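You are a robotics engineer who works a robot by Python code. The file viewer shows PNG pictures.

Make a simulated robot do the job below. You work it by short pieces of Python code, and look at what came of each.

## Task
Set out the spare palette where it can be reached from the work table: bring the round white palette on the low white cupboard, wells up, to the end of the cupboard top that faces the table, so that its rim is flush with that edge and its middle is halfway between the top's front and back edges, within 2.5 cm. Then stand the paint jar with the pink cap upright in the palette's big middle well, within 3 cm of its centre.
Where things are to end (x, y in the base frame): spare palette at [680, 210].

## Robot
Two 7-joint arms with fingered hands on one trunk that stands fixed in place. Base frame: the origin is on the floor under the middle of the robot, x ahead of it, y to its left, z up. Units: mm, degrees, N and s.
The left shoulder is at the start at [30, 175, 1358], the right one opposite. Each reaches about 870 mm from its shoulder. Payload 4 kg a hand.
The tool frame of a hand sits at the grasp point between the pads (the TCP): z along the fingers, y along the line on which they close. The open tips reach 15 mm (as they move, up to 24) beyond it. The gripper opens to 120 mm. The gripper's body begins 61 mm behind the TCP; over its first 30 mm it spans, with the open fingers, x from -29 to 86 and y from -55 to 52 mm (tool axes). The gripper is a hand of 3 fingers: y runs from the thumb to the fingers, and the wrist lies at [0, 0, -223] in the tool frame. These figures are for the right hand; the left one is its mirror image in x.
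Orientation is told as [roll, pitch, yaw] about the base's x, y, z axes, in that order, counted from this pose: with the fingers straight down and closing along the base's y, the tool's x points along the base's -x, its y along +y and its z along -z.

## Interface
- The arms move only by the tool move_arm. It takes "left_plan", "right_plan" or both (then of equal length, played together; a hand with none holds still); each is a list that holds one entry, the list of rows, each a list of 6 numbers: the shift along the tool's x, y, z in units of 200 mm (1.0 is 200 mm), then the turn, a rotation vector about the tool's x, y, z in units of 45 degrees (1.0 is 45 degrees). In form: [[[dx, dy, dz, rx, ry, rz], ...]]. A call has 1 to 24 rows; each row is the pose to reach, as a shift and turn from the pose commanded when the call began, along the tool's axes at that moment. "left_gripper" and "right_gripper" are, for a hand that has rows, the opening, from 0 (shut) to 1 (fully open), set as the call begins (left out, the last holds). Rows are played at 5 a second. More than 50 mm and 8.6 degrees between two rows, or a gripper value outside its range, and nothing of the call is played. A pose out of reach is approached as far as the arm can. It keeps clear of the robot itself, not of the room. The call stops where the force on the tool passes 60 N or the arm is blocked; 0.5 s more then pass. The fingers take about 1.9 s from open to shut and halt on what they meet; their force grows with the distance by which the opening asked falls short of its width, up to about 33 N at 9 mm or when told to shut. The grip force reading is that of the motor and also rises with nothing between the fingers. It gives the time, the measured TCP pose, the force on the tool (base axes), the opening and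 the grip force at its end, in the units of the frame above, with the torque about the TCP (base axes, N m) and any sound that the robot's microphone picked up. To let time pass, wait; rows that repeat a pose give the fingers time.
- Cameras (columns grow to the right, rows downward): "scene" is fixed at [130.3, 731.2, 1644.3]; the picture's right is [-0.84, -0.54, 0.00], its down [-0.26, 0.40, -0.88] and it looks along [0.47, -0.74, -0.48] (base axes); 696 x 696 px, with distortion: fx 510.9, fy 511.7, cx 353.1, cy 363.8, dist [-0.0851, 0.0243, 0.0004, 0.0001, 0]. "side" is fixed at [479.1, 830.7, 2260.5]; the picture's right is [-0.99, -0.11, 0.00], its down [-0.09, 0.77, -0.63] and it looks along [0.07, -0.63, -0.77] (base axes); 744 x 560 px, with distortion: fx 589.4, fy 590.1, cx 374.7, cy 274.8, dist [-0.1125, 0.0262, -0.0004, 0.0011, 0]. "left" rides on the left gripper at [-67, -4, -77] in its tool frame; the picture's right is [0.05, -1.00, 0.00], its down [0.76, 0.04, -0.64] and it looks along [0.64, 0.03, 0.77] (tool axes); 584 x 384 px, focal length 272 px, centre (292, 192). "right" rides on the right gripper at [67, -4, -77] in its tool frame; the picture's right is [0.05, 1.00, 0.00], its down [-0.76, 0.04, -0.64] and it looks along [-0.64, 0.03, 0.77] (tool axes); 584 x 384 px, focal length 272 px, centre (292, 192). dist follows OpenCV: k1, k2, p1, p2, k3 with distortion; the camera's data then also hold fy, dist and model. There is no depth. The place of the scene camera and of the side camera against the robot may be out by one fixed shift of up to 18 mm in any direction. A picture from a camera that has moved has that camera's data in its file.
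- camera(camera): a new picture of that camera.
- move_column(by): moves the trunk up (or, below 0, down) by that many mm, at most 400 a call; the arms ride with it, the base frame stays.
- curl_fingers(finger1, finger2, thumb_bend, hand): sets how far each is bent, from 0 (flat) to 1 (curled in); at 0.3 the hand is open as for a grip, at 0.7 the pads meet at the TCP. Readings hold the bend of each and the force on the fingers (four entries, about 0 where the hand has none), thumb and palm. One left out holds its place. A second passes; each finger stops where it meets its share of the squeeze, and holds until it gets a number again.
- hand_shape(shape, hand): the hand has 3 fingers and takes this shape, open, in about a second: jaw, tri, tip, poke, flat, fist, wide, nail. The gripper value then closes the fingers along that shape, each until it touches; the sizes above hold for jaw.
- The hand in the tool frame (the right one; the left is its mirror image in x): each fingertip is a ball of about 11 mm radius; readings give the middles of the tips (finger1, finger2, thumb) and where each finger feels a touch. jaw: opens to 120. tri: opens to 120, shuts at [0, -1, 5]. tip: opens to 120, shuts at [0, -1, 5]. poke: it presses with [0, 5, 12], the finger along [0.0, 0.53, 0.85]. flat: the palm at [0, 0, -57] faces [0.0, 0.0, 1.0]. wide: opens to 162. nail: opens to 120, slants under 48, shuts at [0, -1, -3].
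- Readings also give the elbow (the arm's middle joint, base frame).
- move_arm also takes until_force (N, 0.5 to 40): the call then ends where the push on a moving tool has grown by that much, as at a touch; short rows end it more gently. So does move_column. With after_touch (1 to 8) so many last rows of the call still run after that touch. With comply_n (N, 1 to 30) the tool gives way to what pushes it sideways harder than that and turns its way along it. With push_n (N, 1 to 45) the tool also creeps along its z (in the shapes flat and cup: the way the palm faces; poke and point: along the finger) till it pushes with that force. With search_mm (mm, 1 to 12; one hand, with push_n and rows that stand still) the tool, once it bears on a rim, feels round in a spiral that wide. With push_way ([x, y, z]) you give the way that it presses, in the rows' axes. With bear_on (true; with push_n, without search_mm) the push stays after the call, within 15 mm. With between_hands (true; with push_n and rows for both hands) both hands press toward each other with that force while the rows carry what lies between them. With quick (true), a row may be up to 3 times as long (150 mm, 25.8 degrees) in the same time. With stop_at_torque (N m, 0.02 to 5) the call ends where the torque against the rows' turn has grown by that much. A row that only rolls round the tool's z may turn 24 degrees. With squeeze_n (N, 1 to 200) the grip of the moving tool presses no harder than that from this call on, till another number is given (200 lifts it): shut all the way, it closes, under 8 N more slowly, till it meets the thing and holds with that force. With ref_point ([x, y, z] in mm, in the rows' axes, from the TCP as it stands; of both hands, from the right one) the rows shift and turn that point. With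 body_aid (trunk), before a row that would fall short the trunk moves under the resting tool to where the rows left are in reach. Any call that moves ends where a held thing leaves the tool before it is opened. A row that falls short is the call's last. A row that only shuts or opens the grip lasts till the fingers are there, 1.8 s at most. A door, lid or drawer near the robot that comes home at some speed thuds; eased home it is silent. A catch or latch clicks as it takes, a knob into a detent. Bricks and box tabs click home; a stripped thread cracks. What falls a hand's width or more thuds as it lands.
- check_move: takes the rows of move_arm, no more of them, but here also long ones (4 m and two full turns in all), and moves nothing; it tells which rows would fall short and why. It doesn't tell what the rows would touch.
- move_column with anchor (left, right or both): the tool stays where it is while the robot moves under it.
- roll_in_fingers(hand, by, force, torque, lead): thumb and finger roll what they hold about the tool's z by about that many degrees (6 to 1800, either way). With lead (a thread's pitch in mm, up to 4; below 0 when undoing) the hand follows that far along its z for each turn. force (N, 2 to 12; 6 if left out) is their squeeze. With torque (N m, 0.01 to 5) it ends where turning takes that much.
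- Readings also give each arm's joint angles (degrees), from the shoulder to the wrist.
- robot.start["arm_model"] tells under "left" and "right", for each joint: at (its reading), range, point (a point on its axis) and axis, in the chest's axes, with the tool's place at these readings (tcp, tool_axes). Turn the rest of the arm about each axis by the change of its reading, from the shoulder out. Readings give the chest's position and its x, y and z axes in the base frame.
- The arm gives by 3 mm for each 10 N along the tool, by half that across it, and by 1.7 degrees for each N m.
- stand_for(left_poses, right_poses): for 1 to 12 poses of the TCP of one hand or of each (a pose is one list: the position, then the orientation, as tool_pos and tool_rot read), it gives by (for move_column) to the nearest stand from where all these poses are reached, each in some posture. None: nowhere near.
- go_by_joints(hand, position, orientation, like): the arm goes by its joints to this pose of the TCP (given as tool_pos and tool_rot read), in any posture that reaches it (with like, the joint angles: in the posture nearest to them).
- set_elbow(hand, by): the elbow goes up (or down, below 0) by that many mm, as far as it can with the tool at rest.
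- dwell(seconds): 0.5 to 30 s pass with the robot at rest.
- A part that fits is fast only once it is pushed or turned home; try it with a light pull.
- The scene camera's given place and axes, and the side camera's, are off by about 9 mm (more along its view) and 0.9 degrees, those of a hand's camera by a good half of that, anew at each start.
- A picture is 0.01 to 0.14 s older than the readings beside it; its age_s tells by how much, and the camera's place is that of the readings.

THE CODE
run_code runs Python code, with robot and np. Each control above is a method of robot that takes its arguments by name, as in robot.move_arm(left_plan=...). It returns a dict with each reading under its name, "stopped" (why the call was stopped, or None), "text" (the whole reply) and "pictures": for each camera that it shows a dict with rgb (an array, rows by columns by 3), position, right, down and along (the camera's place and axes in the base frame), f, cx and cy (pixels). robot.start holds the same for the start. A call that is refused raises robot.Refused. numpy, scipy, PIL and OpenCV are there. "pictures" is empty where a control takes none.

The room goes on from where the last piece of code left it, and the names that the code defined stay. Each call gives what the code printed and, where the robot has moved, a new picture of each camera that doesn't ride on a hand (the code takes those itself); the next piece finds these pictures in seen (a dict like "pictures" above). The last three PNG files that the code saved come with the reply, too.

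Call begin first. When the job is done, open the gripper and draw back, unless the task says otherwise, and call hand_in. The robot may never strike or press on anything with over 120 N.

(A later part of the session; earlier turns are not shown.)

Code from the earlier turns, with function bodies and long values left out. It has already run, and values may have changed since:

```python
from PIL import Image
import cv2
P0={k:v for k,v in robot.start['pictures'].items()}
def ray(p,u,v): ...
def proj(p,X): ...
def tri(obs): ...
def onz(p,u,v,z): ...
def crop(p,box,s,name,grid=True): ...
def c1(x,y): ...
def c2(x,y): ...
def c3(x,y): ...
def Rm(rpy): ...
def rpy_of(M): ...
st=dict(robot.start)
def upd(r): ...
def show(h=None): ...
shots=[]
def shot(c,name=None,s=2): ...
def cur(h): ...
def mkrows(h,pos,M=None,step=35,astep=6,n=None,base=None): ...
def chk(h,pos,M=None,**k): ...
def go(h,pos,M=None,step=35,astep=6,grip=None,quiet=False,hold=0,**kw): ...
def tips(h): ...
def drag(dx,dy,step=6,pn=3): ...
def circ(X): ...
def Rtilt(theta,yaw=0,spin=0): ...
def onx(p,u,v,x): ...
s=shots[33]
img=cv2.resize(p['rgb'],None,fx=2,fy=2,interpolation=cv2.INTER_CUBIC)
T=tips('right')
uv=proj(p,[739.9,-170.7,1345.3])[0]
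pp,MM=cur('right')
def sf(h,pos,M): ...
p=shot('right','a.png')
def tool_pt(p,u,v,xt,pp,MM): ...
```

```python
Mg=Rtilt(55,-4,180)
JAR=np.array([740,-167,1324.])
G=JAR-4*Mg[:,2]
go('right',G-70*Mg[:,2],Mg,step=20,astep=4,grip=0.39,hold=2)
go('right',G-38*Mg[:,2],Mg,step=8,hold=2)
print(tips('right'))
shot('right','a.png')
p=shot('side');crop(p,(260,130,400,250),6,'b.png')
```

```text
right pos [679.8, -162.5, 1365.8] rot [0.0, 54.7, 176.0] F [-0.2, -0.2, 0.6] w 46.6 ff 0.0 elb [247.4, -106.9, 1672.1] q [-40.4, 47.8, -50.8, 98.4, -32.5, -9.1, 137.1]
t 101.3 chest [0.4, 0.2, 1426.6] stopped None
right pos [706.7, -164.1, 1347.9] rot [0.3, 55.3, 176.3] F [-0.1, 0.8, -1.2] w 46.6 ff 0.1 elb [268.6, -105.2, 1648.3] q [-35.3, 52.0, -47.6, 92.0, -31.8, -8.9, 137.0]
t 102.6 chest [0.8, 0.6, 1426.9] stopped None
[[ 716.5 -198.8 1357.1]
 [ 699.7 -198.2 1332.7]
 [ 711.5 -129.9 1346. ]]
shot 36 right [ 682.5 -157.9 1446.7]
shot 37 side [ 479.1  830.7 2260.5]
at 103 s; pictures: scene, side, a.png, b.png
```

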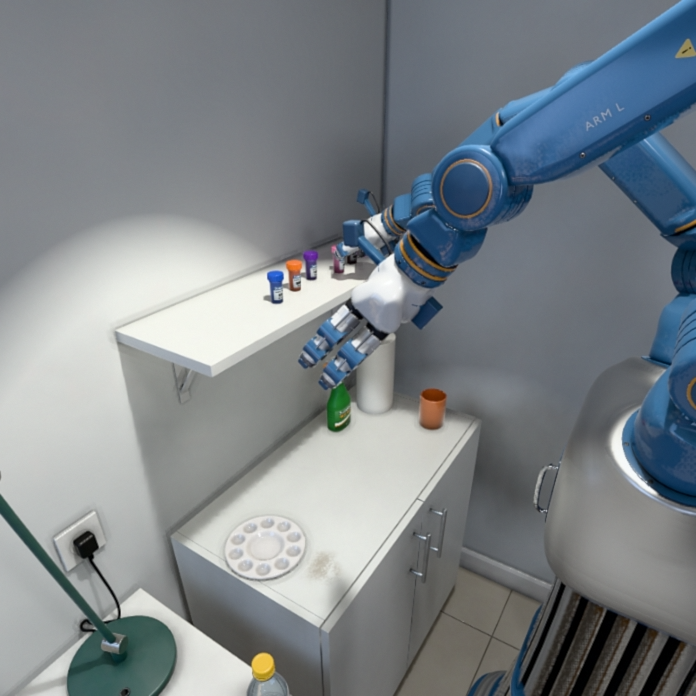

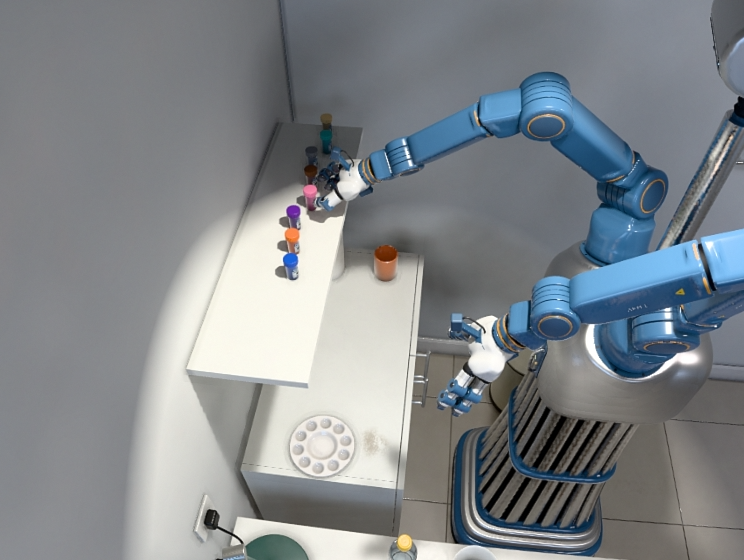

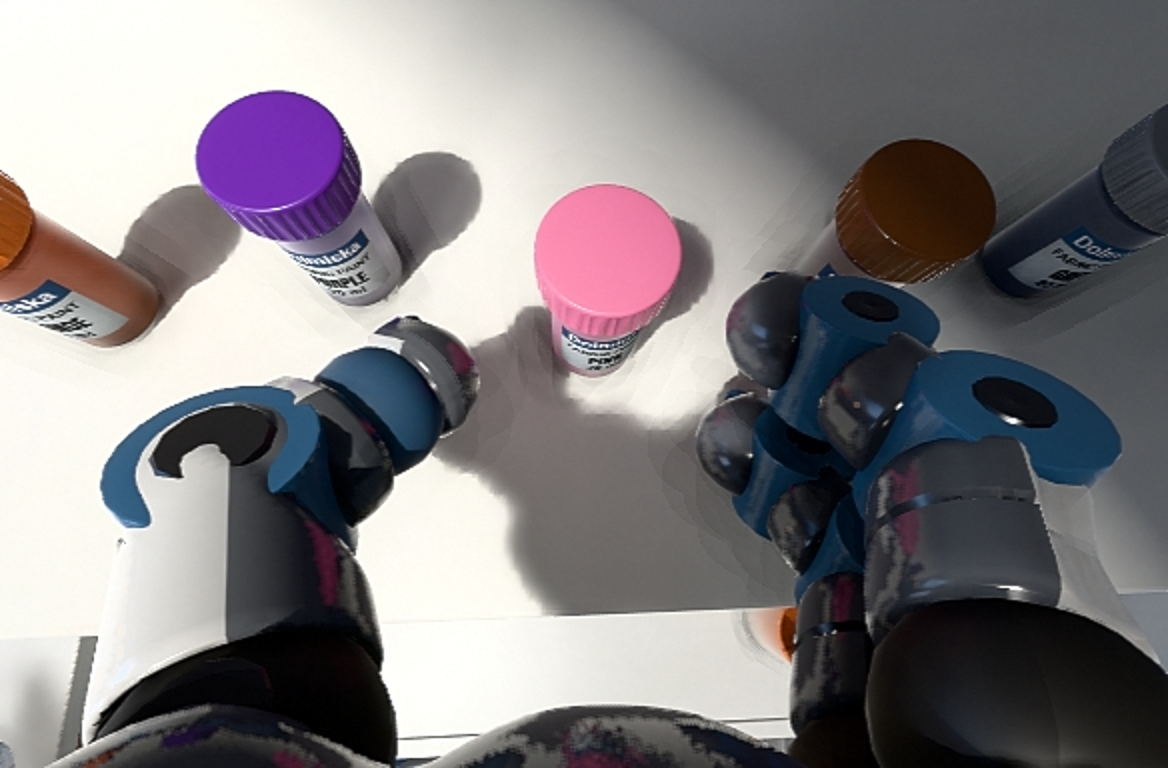

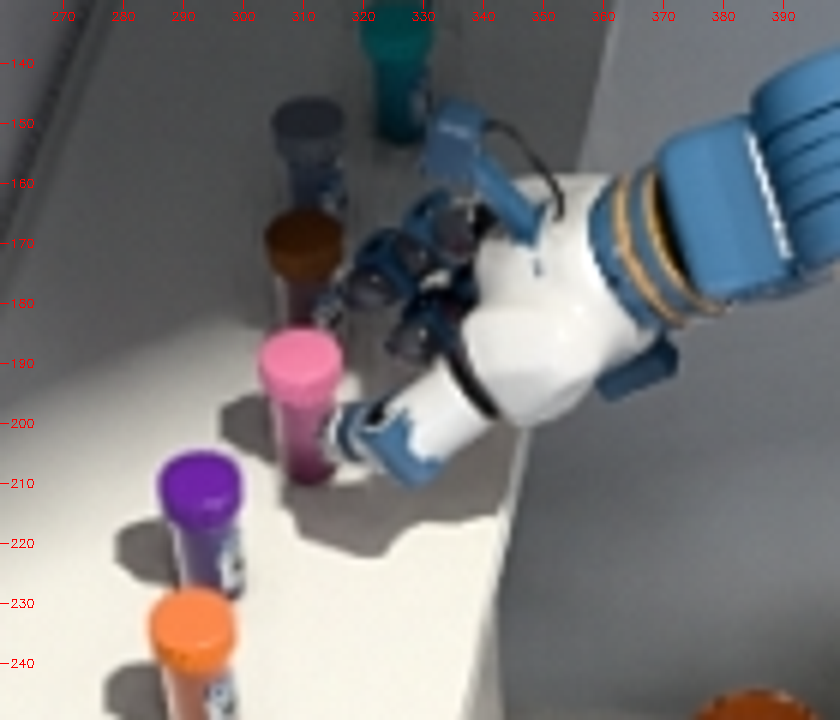

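```python
go('right',G-15*Mg[:,2],Mg,step=5,hold=1)
shot('right','c.png')
go('right',G,Mg,step=4,hold=2)
print(tips('right'),st['right_finger forces'])
shot('right','a.png')
p=shot('side');crop(p,(260,130,400,250),6,'b.png')
```

```text
right pos [724.7, -167.1, 1336.0] rot [-0.6, 55.0, 175.8] F [-0.1, 0.3, 0.3] w 46.6 ff 0.1 elb [286.7, -120.1, 1633.4] q [-30.8, 53.8, -43.7, 87.2, -32.6, -7.4, 136.8]
t 104.2 chest [1.0, 0.5, 1426.9] stopped None
shot 38 right [ 699.2 -161.7 1433.2]
right pos [737.0, -166.0, 1326.3] rot [0.8, 54.8, 176.3] F [-0.1, -0.7, -0.5] w 46.6 ff 0.1 elb [295.8, -117.3, 1622.2] q [-29.3, 56.3, -42.9, 83.5, -32.1, -5.8, 136.9]
t 105.5 chest [1.0, 0.7, 1426.9] stopped None
[[ 746.6 -200.8 1335.6]
 [ 729.6 -200.2 1311.3]
 [ 742.  -131.8 1324.2]] [0.1, 0.1, 0.1, 0.0, 0.0, 0.0]
shot 39 right [ 712.8 -160.6 1425.5]
shot 40 side [ 479.1  830.7 2260.5]
at 106 s; pictures: scene, side, c.png, a.png, b.png
```

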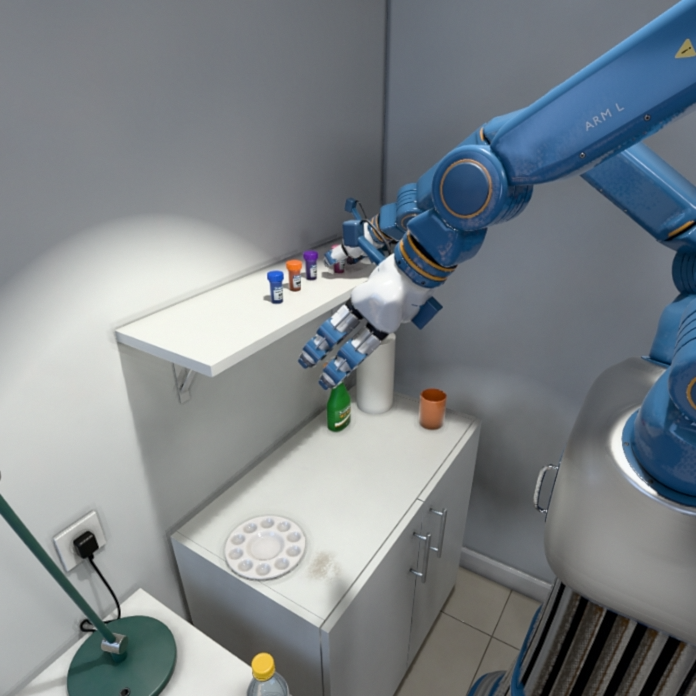

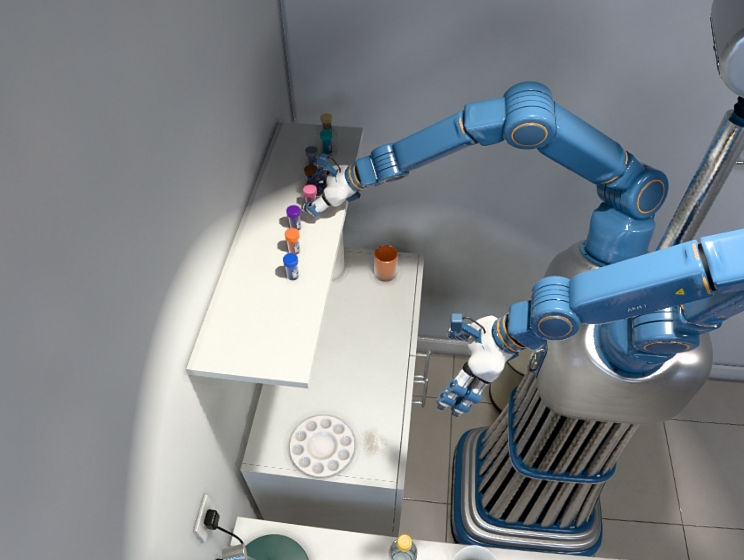

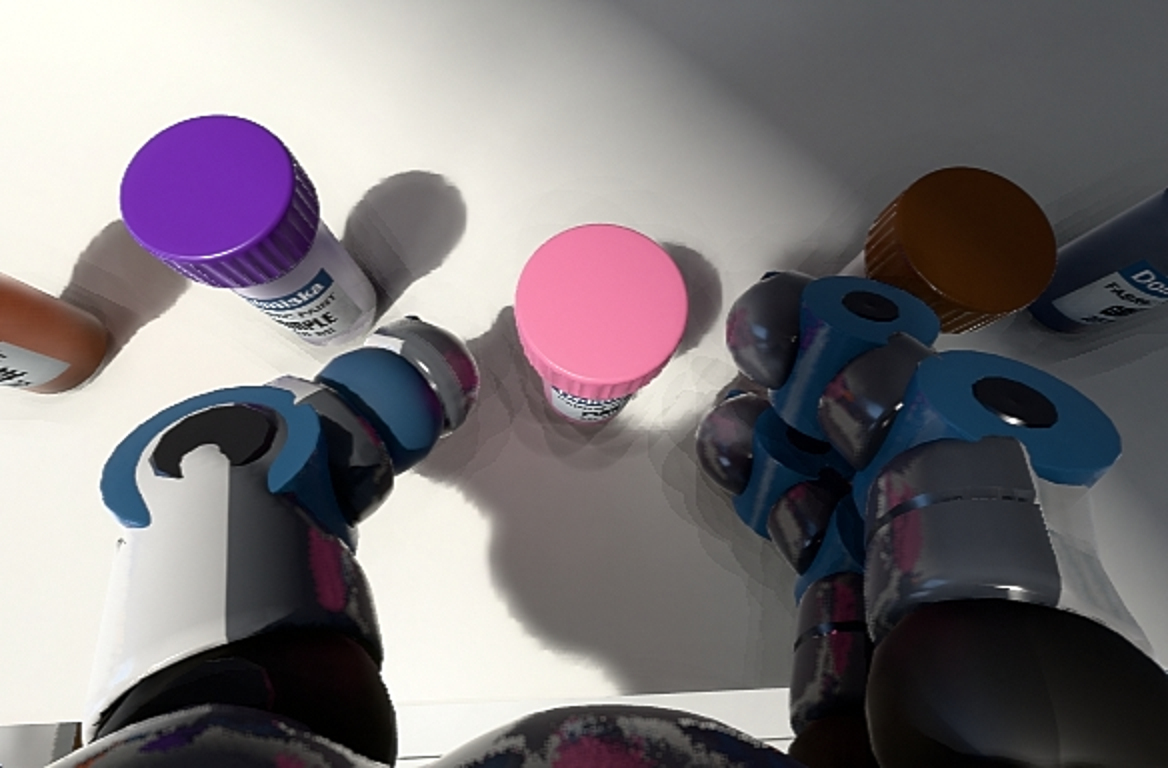

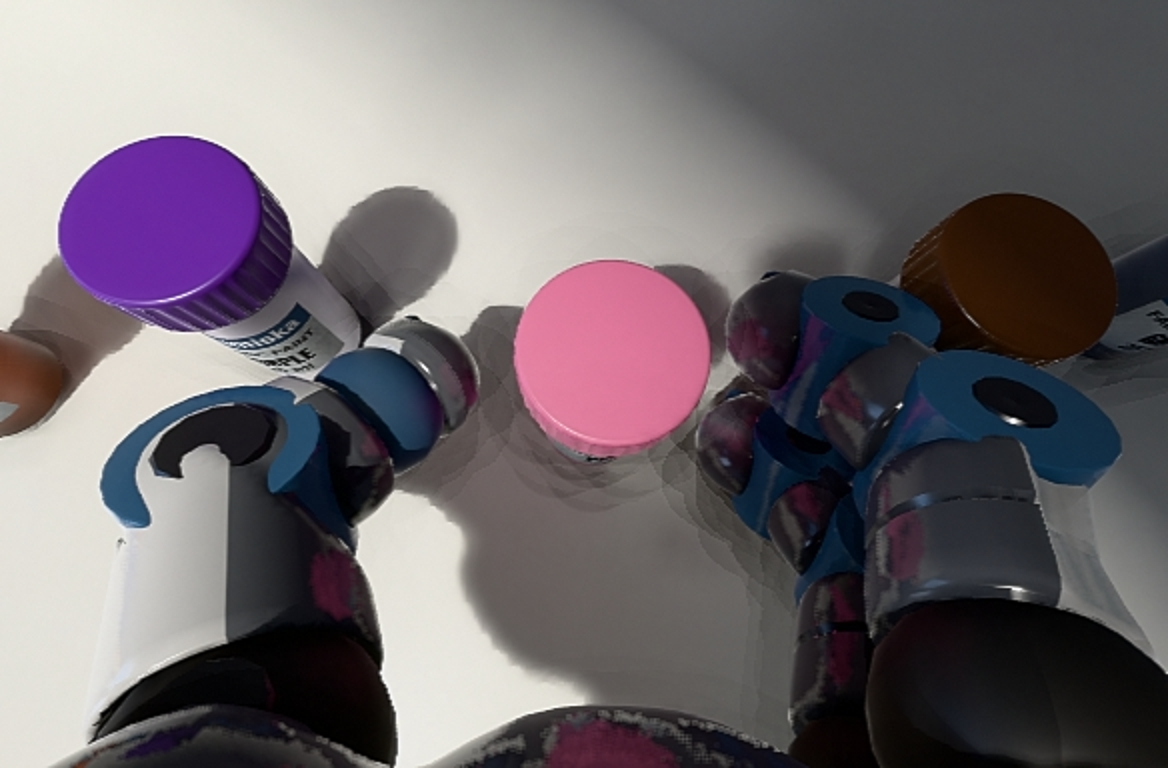

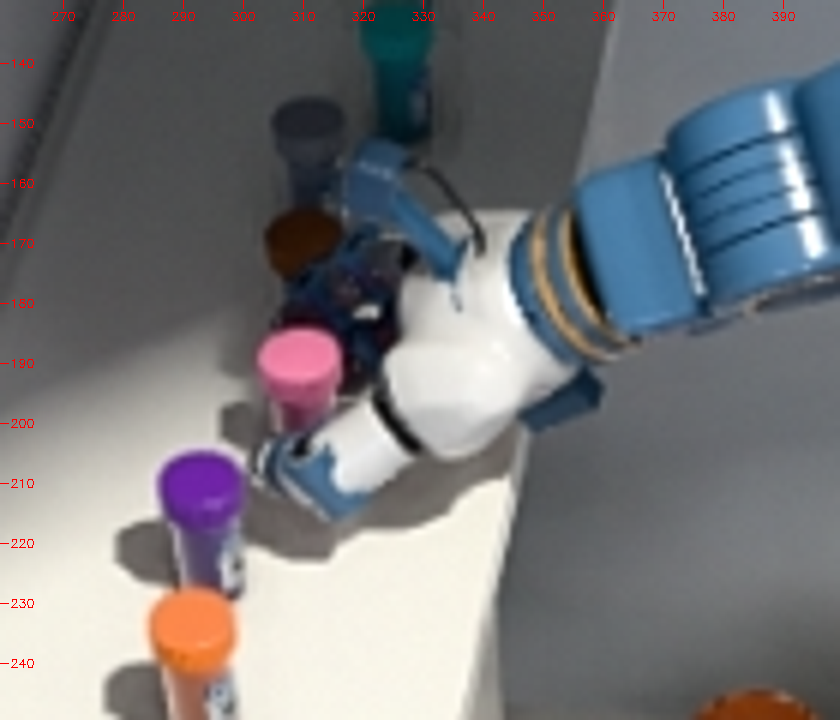

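```python
r=upd(robot.move_arm(right_plan=[[[0]*6]*8],right_gripper=0.0,squeeze_n=7))
r=upd(robot.dwell(seconds=1.0))
show('right');print(tips('right'),st['right_finger forces'],r.get('right_touch'),st['right_fingertips'],r.get('right_mean force'))
shot('right','a.png')
p=shot('side');crop(p,(260,130,400,250),6,'b.png')
```

```text
right pos [737.0, -166.1, 1326.0] rot [0.7, 54.8, 176.3] F [0.2, 0.0, 0.3] w 18.6 ff 6.8 elb [295.8, -117.3, 1622.2] q [-29.3, 56.3, -42.9, 83.5, -32.1, -5.8, 136.9]
t 109.5 chest [1.1, 0.5, 1426.9] stopped None
[[ 748.4 -188.2 1336.5]
 [ 731.2 -184.6 1311.6]
 [ 740.9 -144.9 1324. ]] [3.9, 2.1, 0.1, 0.0, 6.9, 0.0] [[15.3, 13.8, -0.1], [-11.1, 10.8, 8.3], [0.4, -12.5, 2.2]] [[16.0, 21.3, 4.7], [-14.4, 18.8, 4.8], [-0.2, -21.4, 3.0]] [-0.25, 0.37, -0.05]
shot 41 right [ 712.8 -160.8 1425.3]
shot 42 side [ 479.1  830.7 2260.5]
at 110 s; pictures: scene, side, a.png, b.png
```

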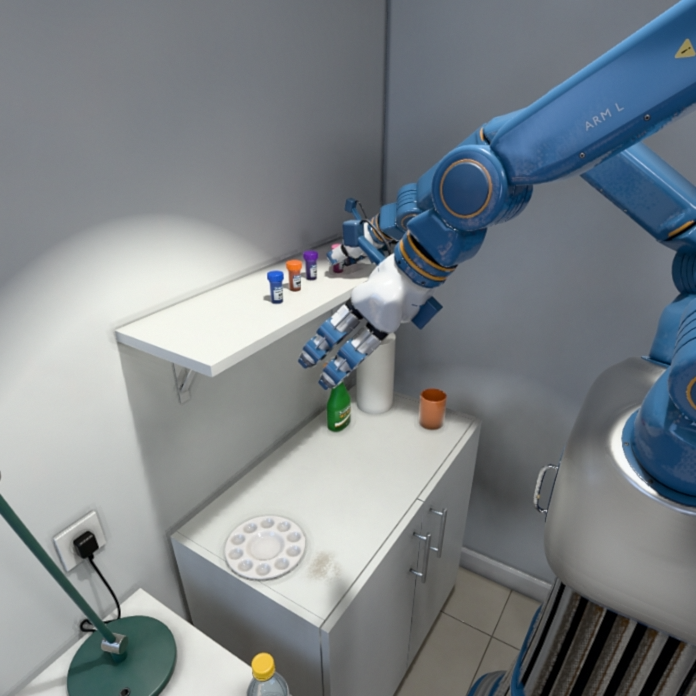

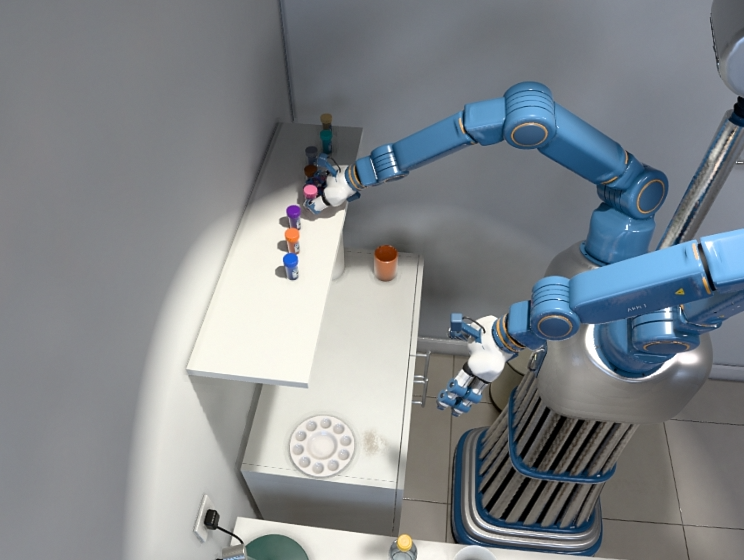

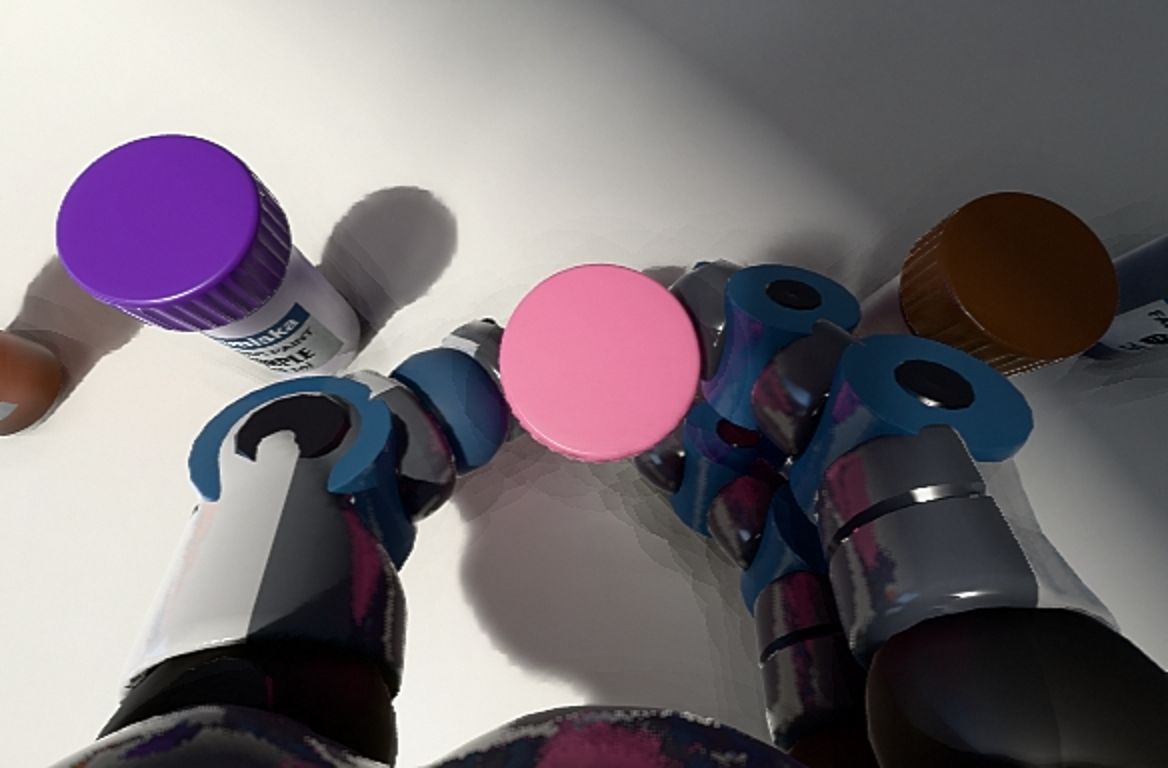

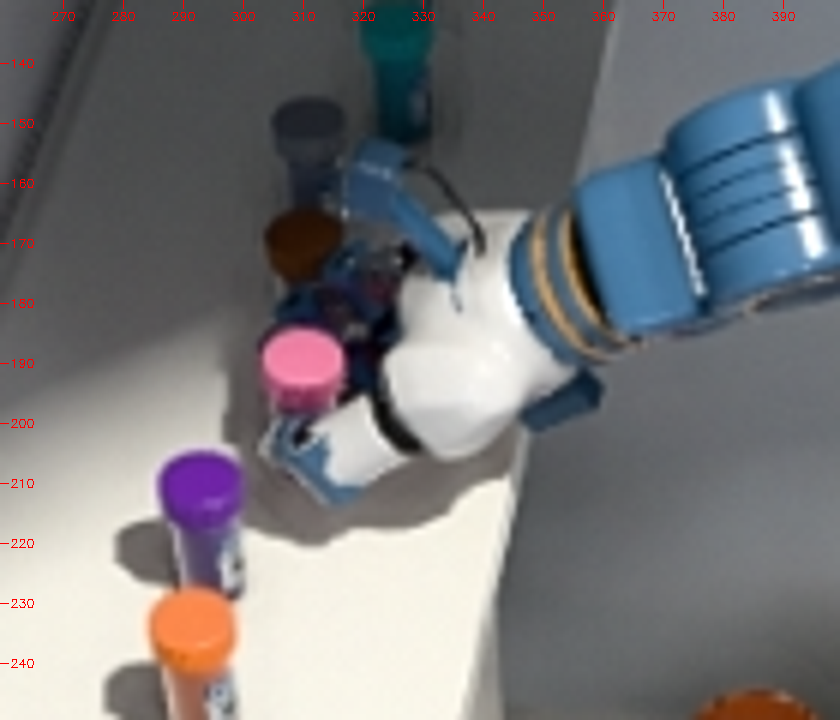

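```python
p,M=cur('right')
go('right',p+[0,0,20],M,step=4,hold=1)
print(st['right_finger forces'],st['right_fingertips'])
shot('right','c.png')
go('right',p+[-25,0,70],M,step=10)
go('right',p+[-190,20,70],M,step=15)
print(st['right_finger forces'],st['right_fingertips'])
shot('right','a.png')
```

```text
right pos [735.5, -167.2, 1346.5] rot [0.8, 54.9, 176.1] F [-0.5, 0.7, 0.0] w 17.3 ff 5.0 elb [289.0, -130.2, 1633.3] q [-28.8, 53.3, -40.7, 83.1, -33.2, -2.9, 135.5]
t 111.1 chest [1.3, 0.4, 1426.9] stopped None
[2.2, 1.9, 0.0, 0.0, 4.9, 0.0] [[14.1, 19.2, 5.2], [-15.2, 18.9, 4.8], [-0.7, -20.9, 3.2]]
shot 43 right [ 714.4 -160.7 1443.7]
right pos [711.9, -166.0, 1395.1] rot [0.9, 54.8, 176.7] F [-0.4, 0.6, -0.6] w 17.5 ff 5.0 elb [260.1, -140.8, 1669.9] q [-32.2, 45.0, -40.2, 88.1, -34.0, 0.6, 132.3]
t 112.7 chest [0.9, 0.1, 1426.9] stopped None
right pos [549.2, -146.3, 1394.9] rot [0.6, 54.9, 176.2] F [-0.3, 0.4, -0.3] w 17.6 ff 5.3 elb [139.0, -58.0, 1722.5] q [-70.7, 42.9, -74.6, 126.6, -26.5, -16.9, 135.5]
t 115.6 chest [0.7, 0.5, 1426.8] stopped None
[1.8, 2.1, 0.1, 0.0, 4.8, 0.0] [[14.6, 19.1, 5.5], [-17.0, 18.3, 5.4], [-0.7, -20.9, 3.2]]
shot 44 right [ 523.4 -139.8 1495. ]
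at 116 s; pictures: scene, side, c.png, a.png
```

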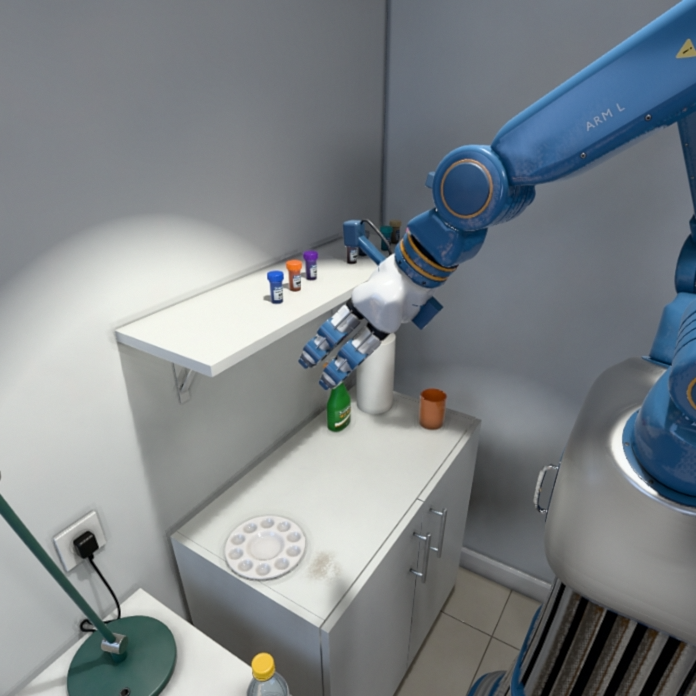

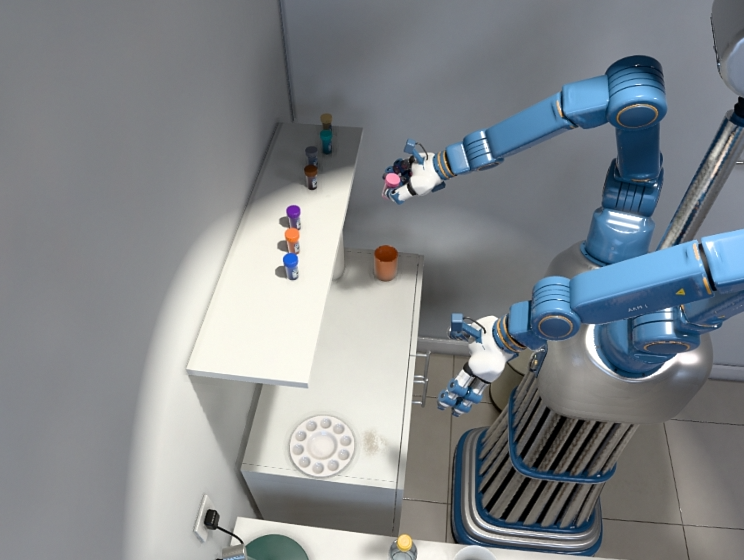

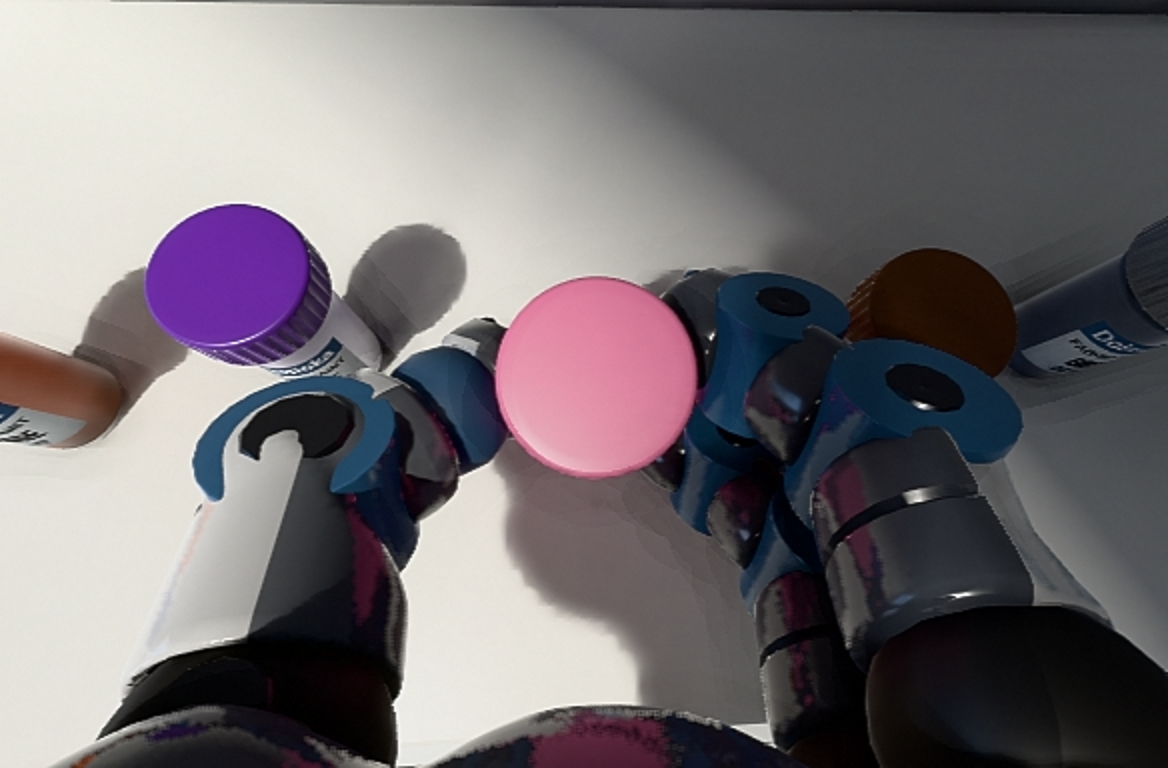

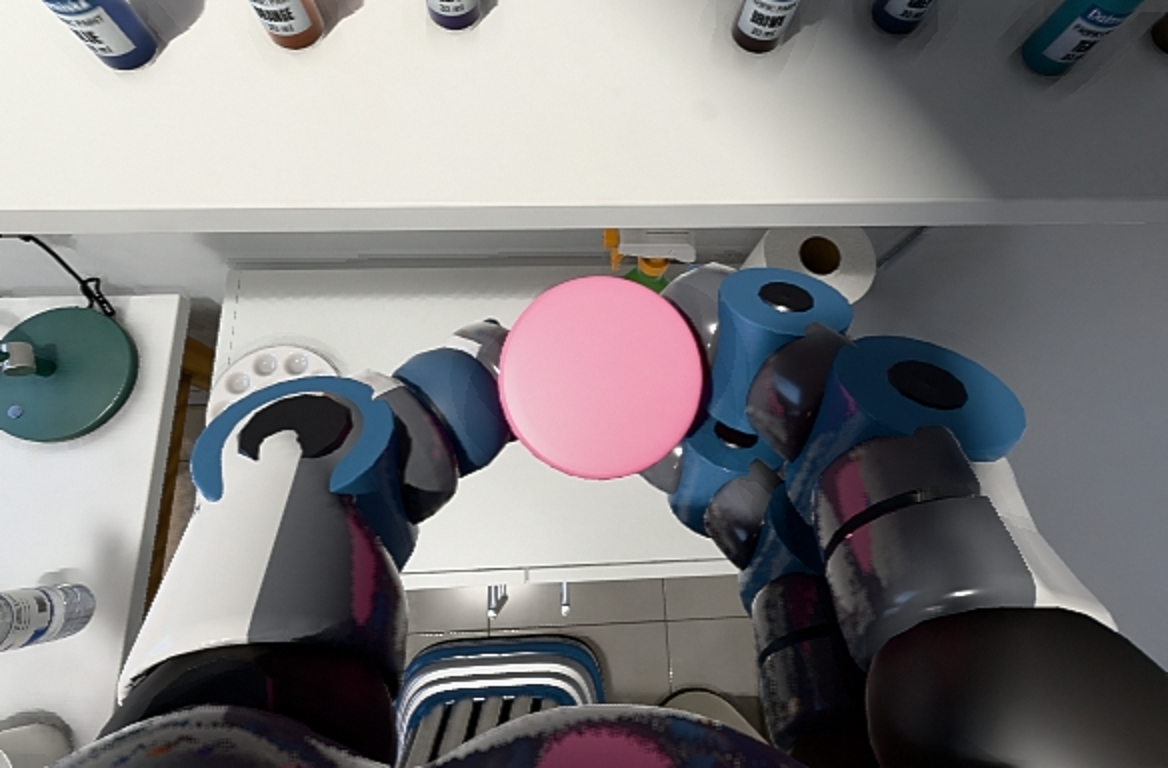

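```python
r=upd(robot.move_column(by=-400)); show()
print(st['right_finger forces'],st['right_fingertips'],r.get('right_touch'))
shot('right','a.png')
```

```text
left pos [402.8, 300.4, 1000.0] rot [-0.1, -35.0, 0.3] F [0.2, 0.0, 1.0] w 119.1 ff 0.0 elb [6.2, 298.6, 1339.0] q [-0.2, -9.9, -13.7, 134.7, -33.1, 18.4, 97.9]
right pos [548.0, -145.4, 995.3] rot [0.7, 54.9, 176.2] F [-0.1, -0.7, -0.3] w 17.4 ff 4.9 elb [139.4, -59.5, 1321.7] q [-70.5, 43.4, -74.5, 126.7, -26.6, -17.3, 136.0]
t 120.8 chest [1.4, 0.2, 1029.4] stopped None
[1.5, 2.1, 0.1, 0.1, 4.0, 0.0] [[14.6, 19.1, 5.5], [-17.0, 18.3, 5.4], [-0.7, -20.9, 3.2]] [[14.2, 12.8, -0.8], [-12.3, 11.2, 7.7], [0.9, -10.7, 3.2]]
shot 45 right [ 524.2 -139.6 1093. ]
at 121 s; pictures: scene, side, a.png
```

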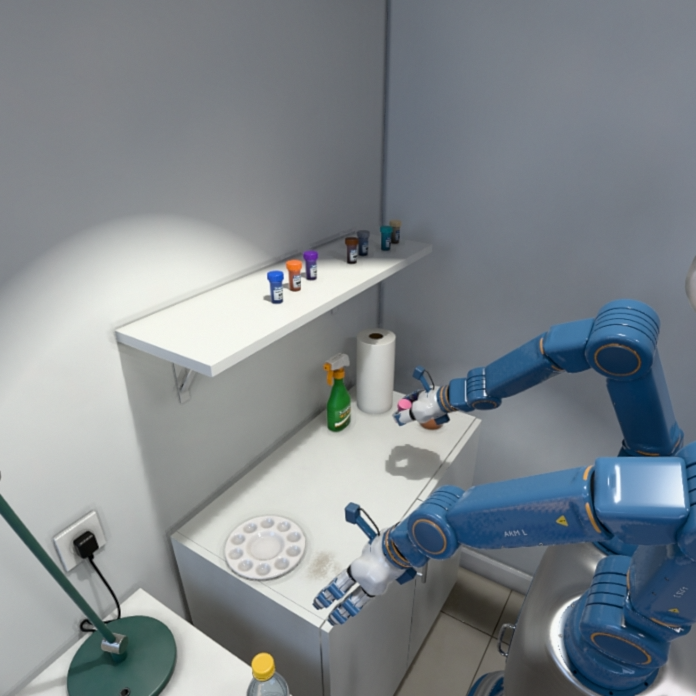

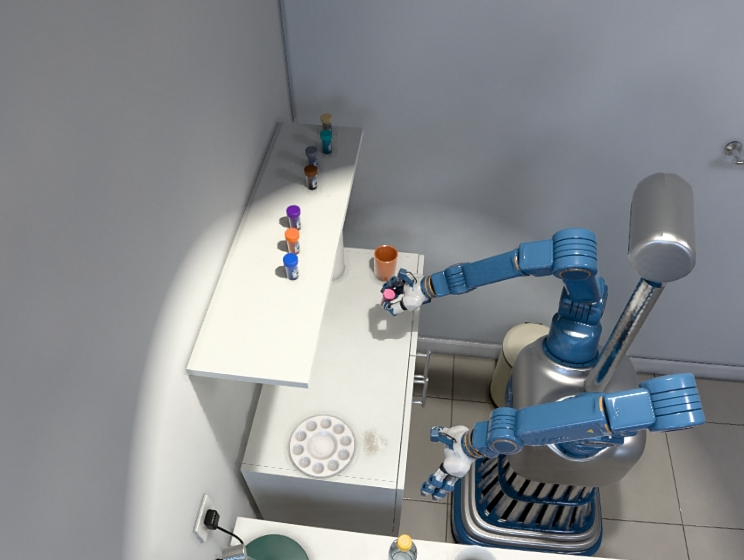

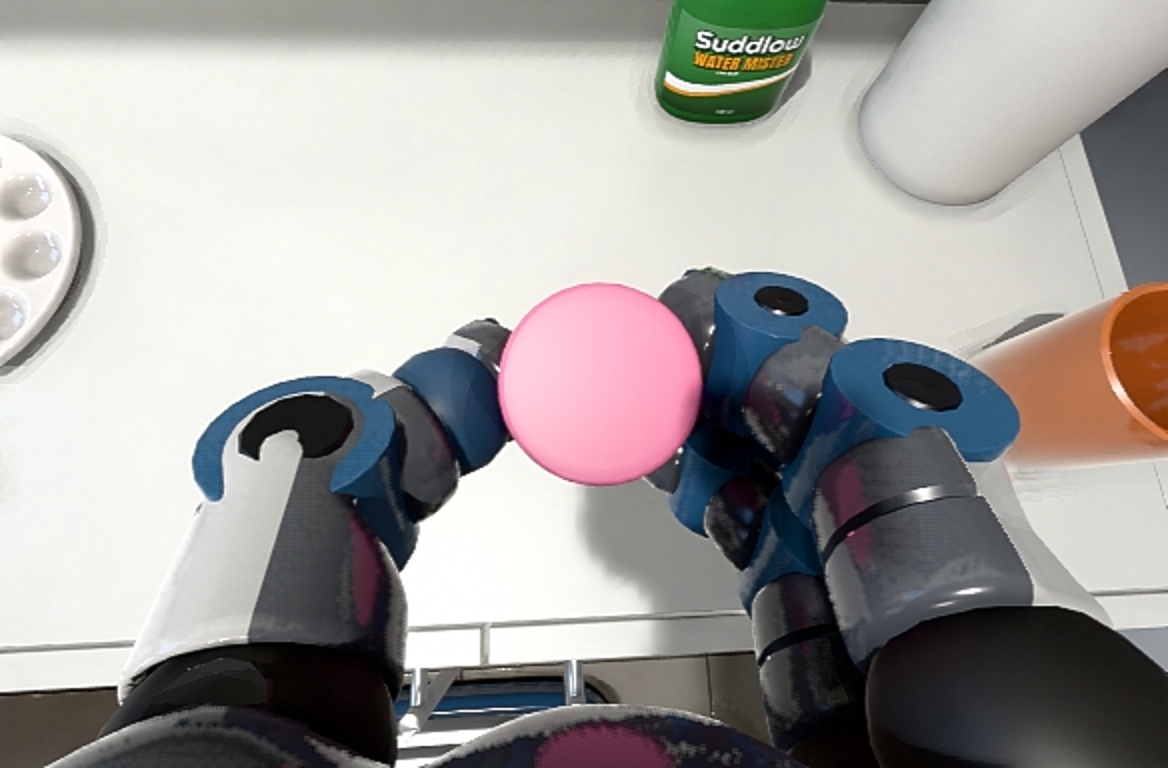

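```python
print('bottle',tri([(P0['scene'],263,662),(P0['side'],404,541)]))
go('right',[600,10,900],Rtilt(40,0,180),step=20,astep=3)
print(st['right_finger forces'],st['right_fingertips'])
chk('left',[500,190,1000],Rtilt(90,-55,0))
```

```text
bottle (array([452.6, 473.7, 965.6]), [15.1, 15.1])
right pos [599.9, 10.8, 901.9] rot [-0.1, 39.9, -179.9] F [0.3, 0.2, 0.4] w 17.4 ff 4.5 elb [217.9, -38.9, 1266.2] q [-52.9, 53.4, -41.1, 99.9, -24.4, 7.4, 139.7]
t 123.3 chest [-0.0, -0.6, 1027.4] stopped None
[1.3, 2.0, 0.1, 0.0, 3.8, 0.0] [[14.6, 19.1, 5.5], [-15.3, 18.1, 5.7], [-0.7, -20.9, 3.2]]
every row is in reach
left fingertips at the last pose, as now bent (base frame): [[560.0, 227.0, 1015.0], [559.0, 227.0, 984.0], [441.0, 146.0, 1000.0]]
at 123 s; pictures: scene, side
```

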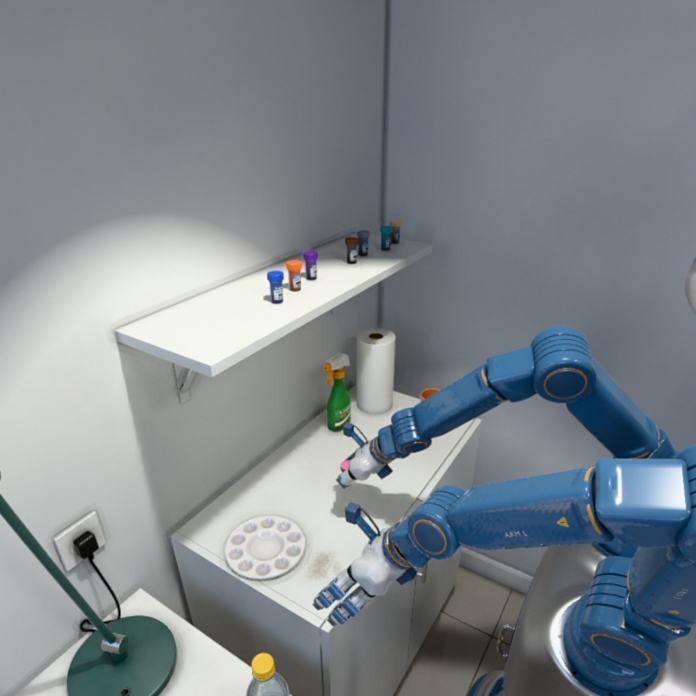

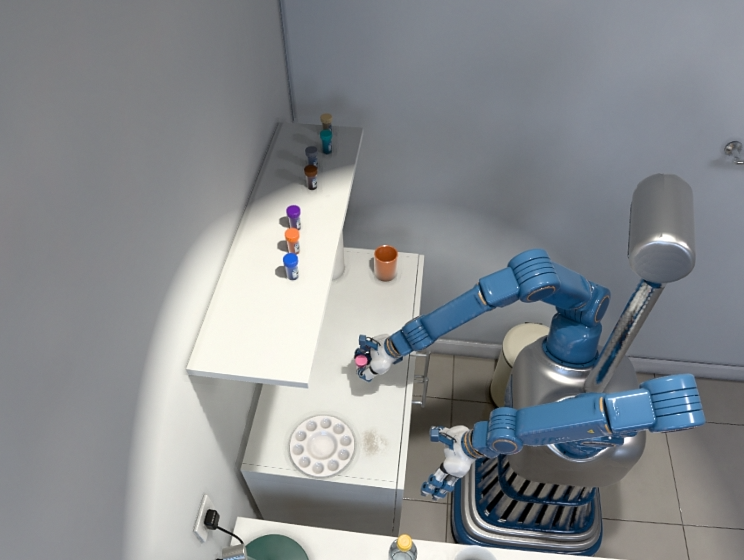

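```python
go('left',[480,220,1010],Rtilt(75,-30,0),astep=6)
go('left',[510,180,990],Rtilt(98,-48,0),astep=6)
go('right',[620,10,1000],Rtilt(40,0,180),step=20,astep=3)
print(st['right_finger forces'],st['right_fingertips'])
p=shot('left','a.png')
uv=proj(p,st['right_tool_pos'])[0];print(uv)
u,v=int(uv[0]),int(uv[1])
crop(p,(u-60,max(0,v-50),u+60,max(0,v-50)+120),8,'b.png')
shot('right','c.png')
```

```text
left pos [478.6, 220.0, 1009.8] rot [0.0, -74.9, -29.9] F [0.6, -0.4, 1.8] w 119.1 ff 0.1 elb [43.9, 474.1, 1177.9] q [-84.1, -42.6, -92.9, 136.4, -30.6, -10.5, 49.4]
t 125.5 chest [0.1, -1.1, 1027.4] stopped None
left pos [511.3, 180.0, 990.5] rot [178.8, -81.8, 133.0] F [0.2, 0.5, 0.8] w 119.1 ff 0.1 elb [93.1, 493.2, 947.4] q [-94.9, -83.1, -95.4, 120.7, 8.2, 13.2, -20.2]
t 127.0 chest [-0.2, -0.9, 1025.6] stopped None
right pos [621.1, 10.5, 999.2] rot [-0.1, 39.9, -180.0] F [-0.2, -0.6, 0.0] w 17.0 ff 4.7 elb [210.9, -86.1, 1293.6] q [-48.7, 43.5, -33.6, 89.7, -25.7, 24.4, 132.5]
t 128.7 chest [0.2, 0.4, 1027.0] stopped None
[1.2, 2.3, 0.1, 0.1, 4.0, 0.0] [[15.7, 17.2, 5.5], [-15.3, 18.1, 5.7], [-0.7, -20.9, 3.2]]
shot 46 left [ 450.8  240.5 1045.8]
[324.74695833  76.82520896]
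shot 47 right [ 622.4   13.1 1101. ]
at 129 s; pictures: scene, side, a.png, b.png, c.png
```

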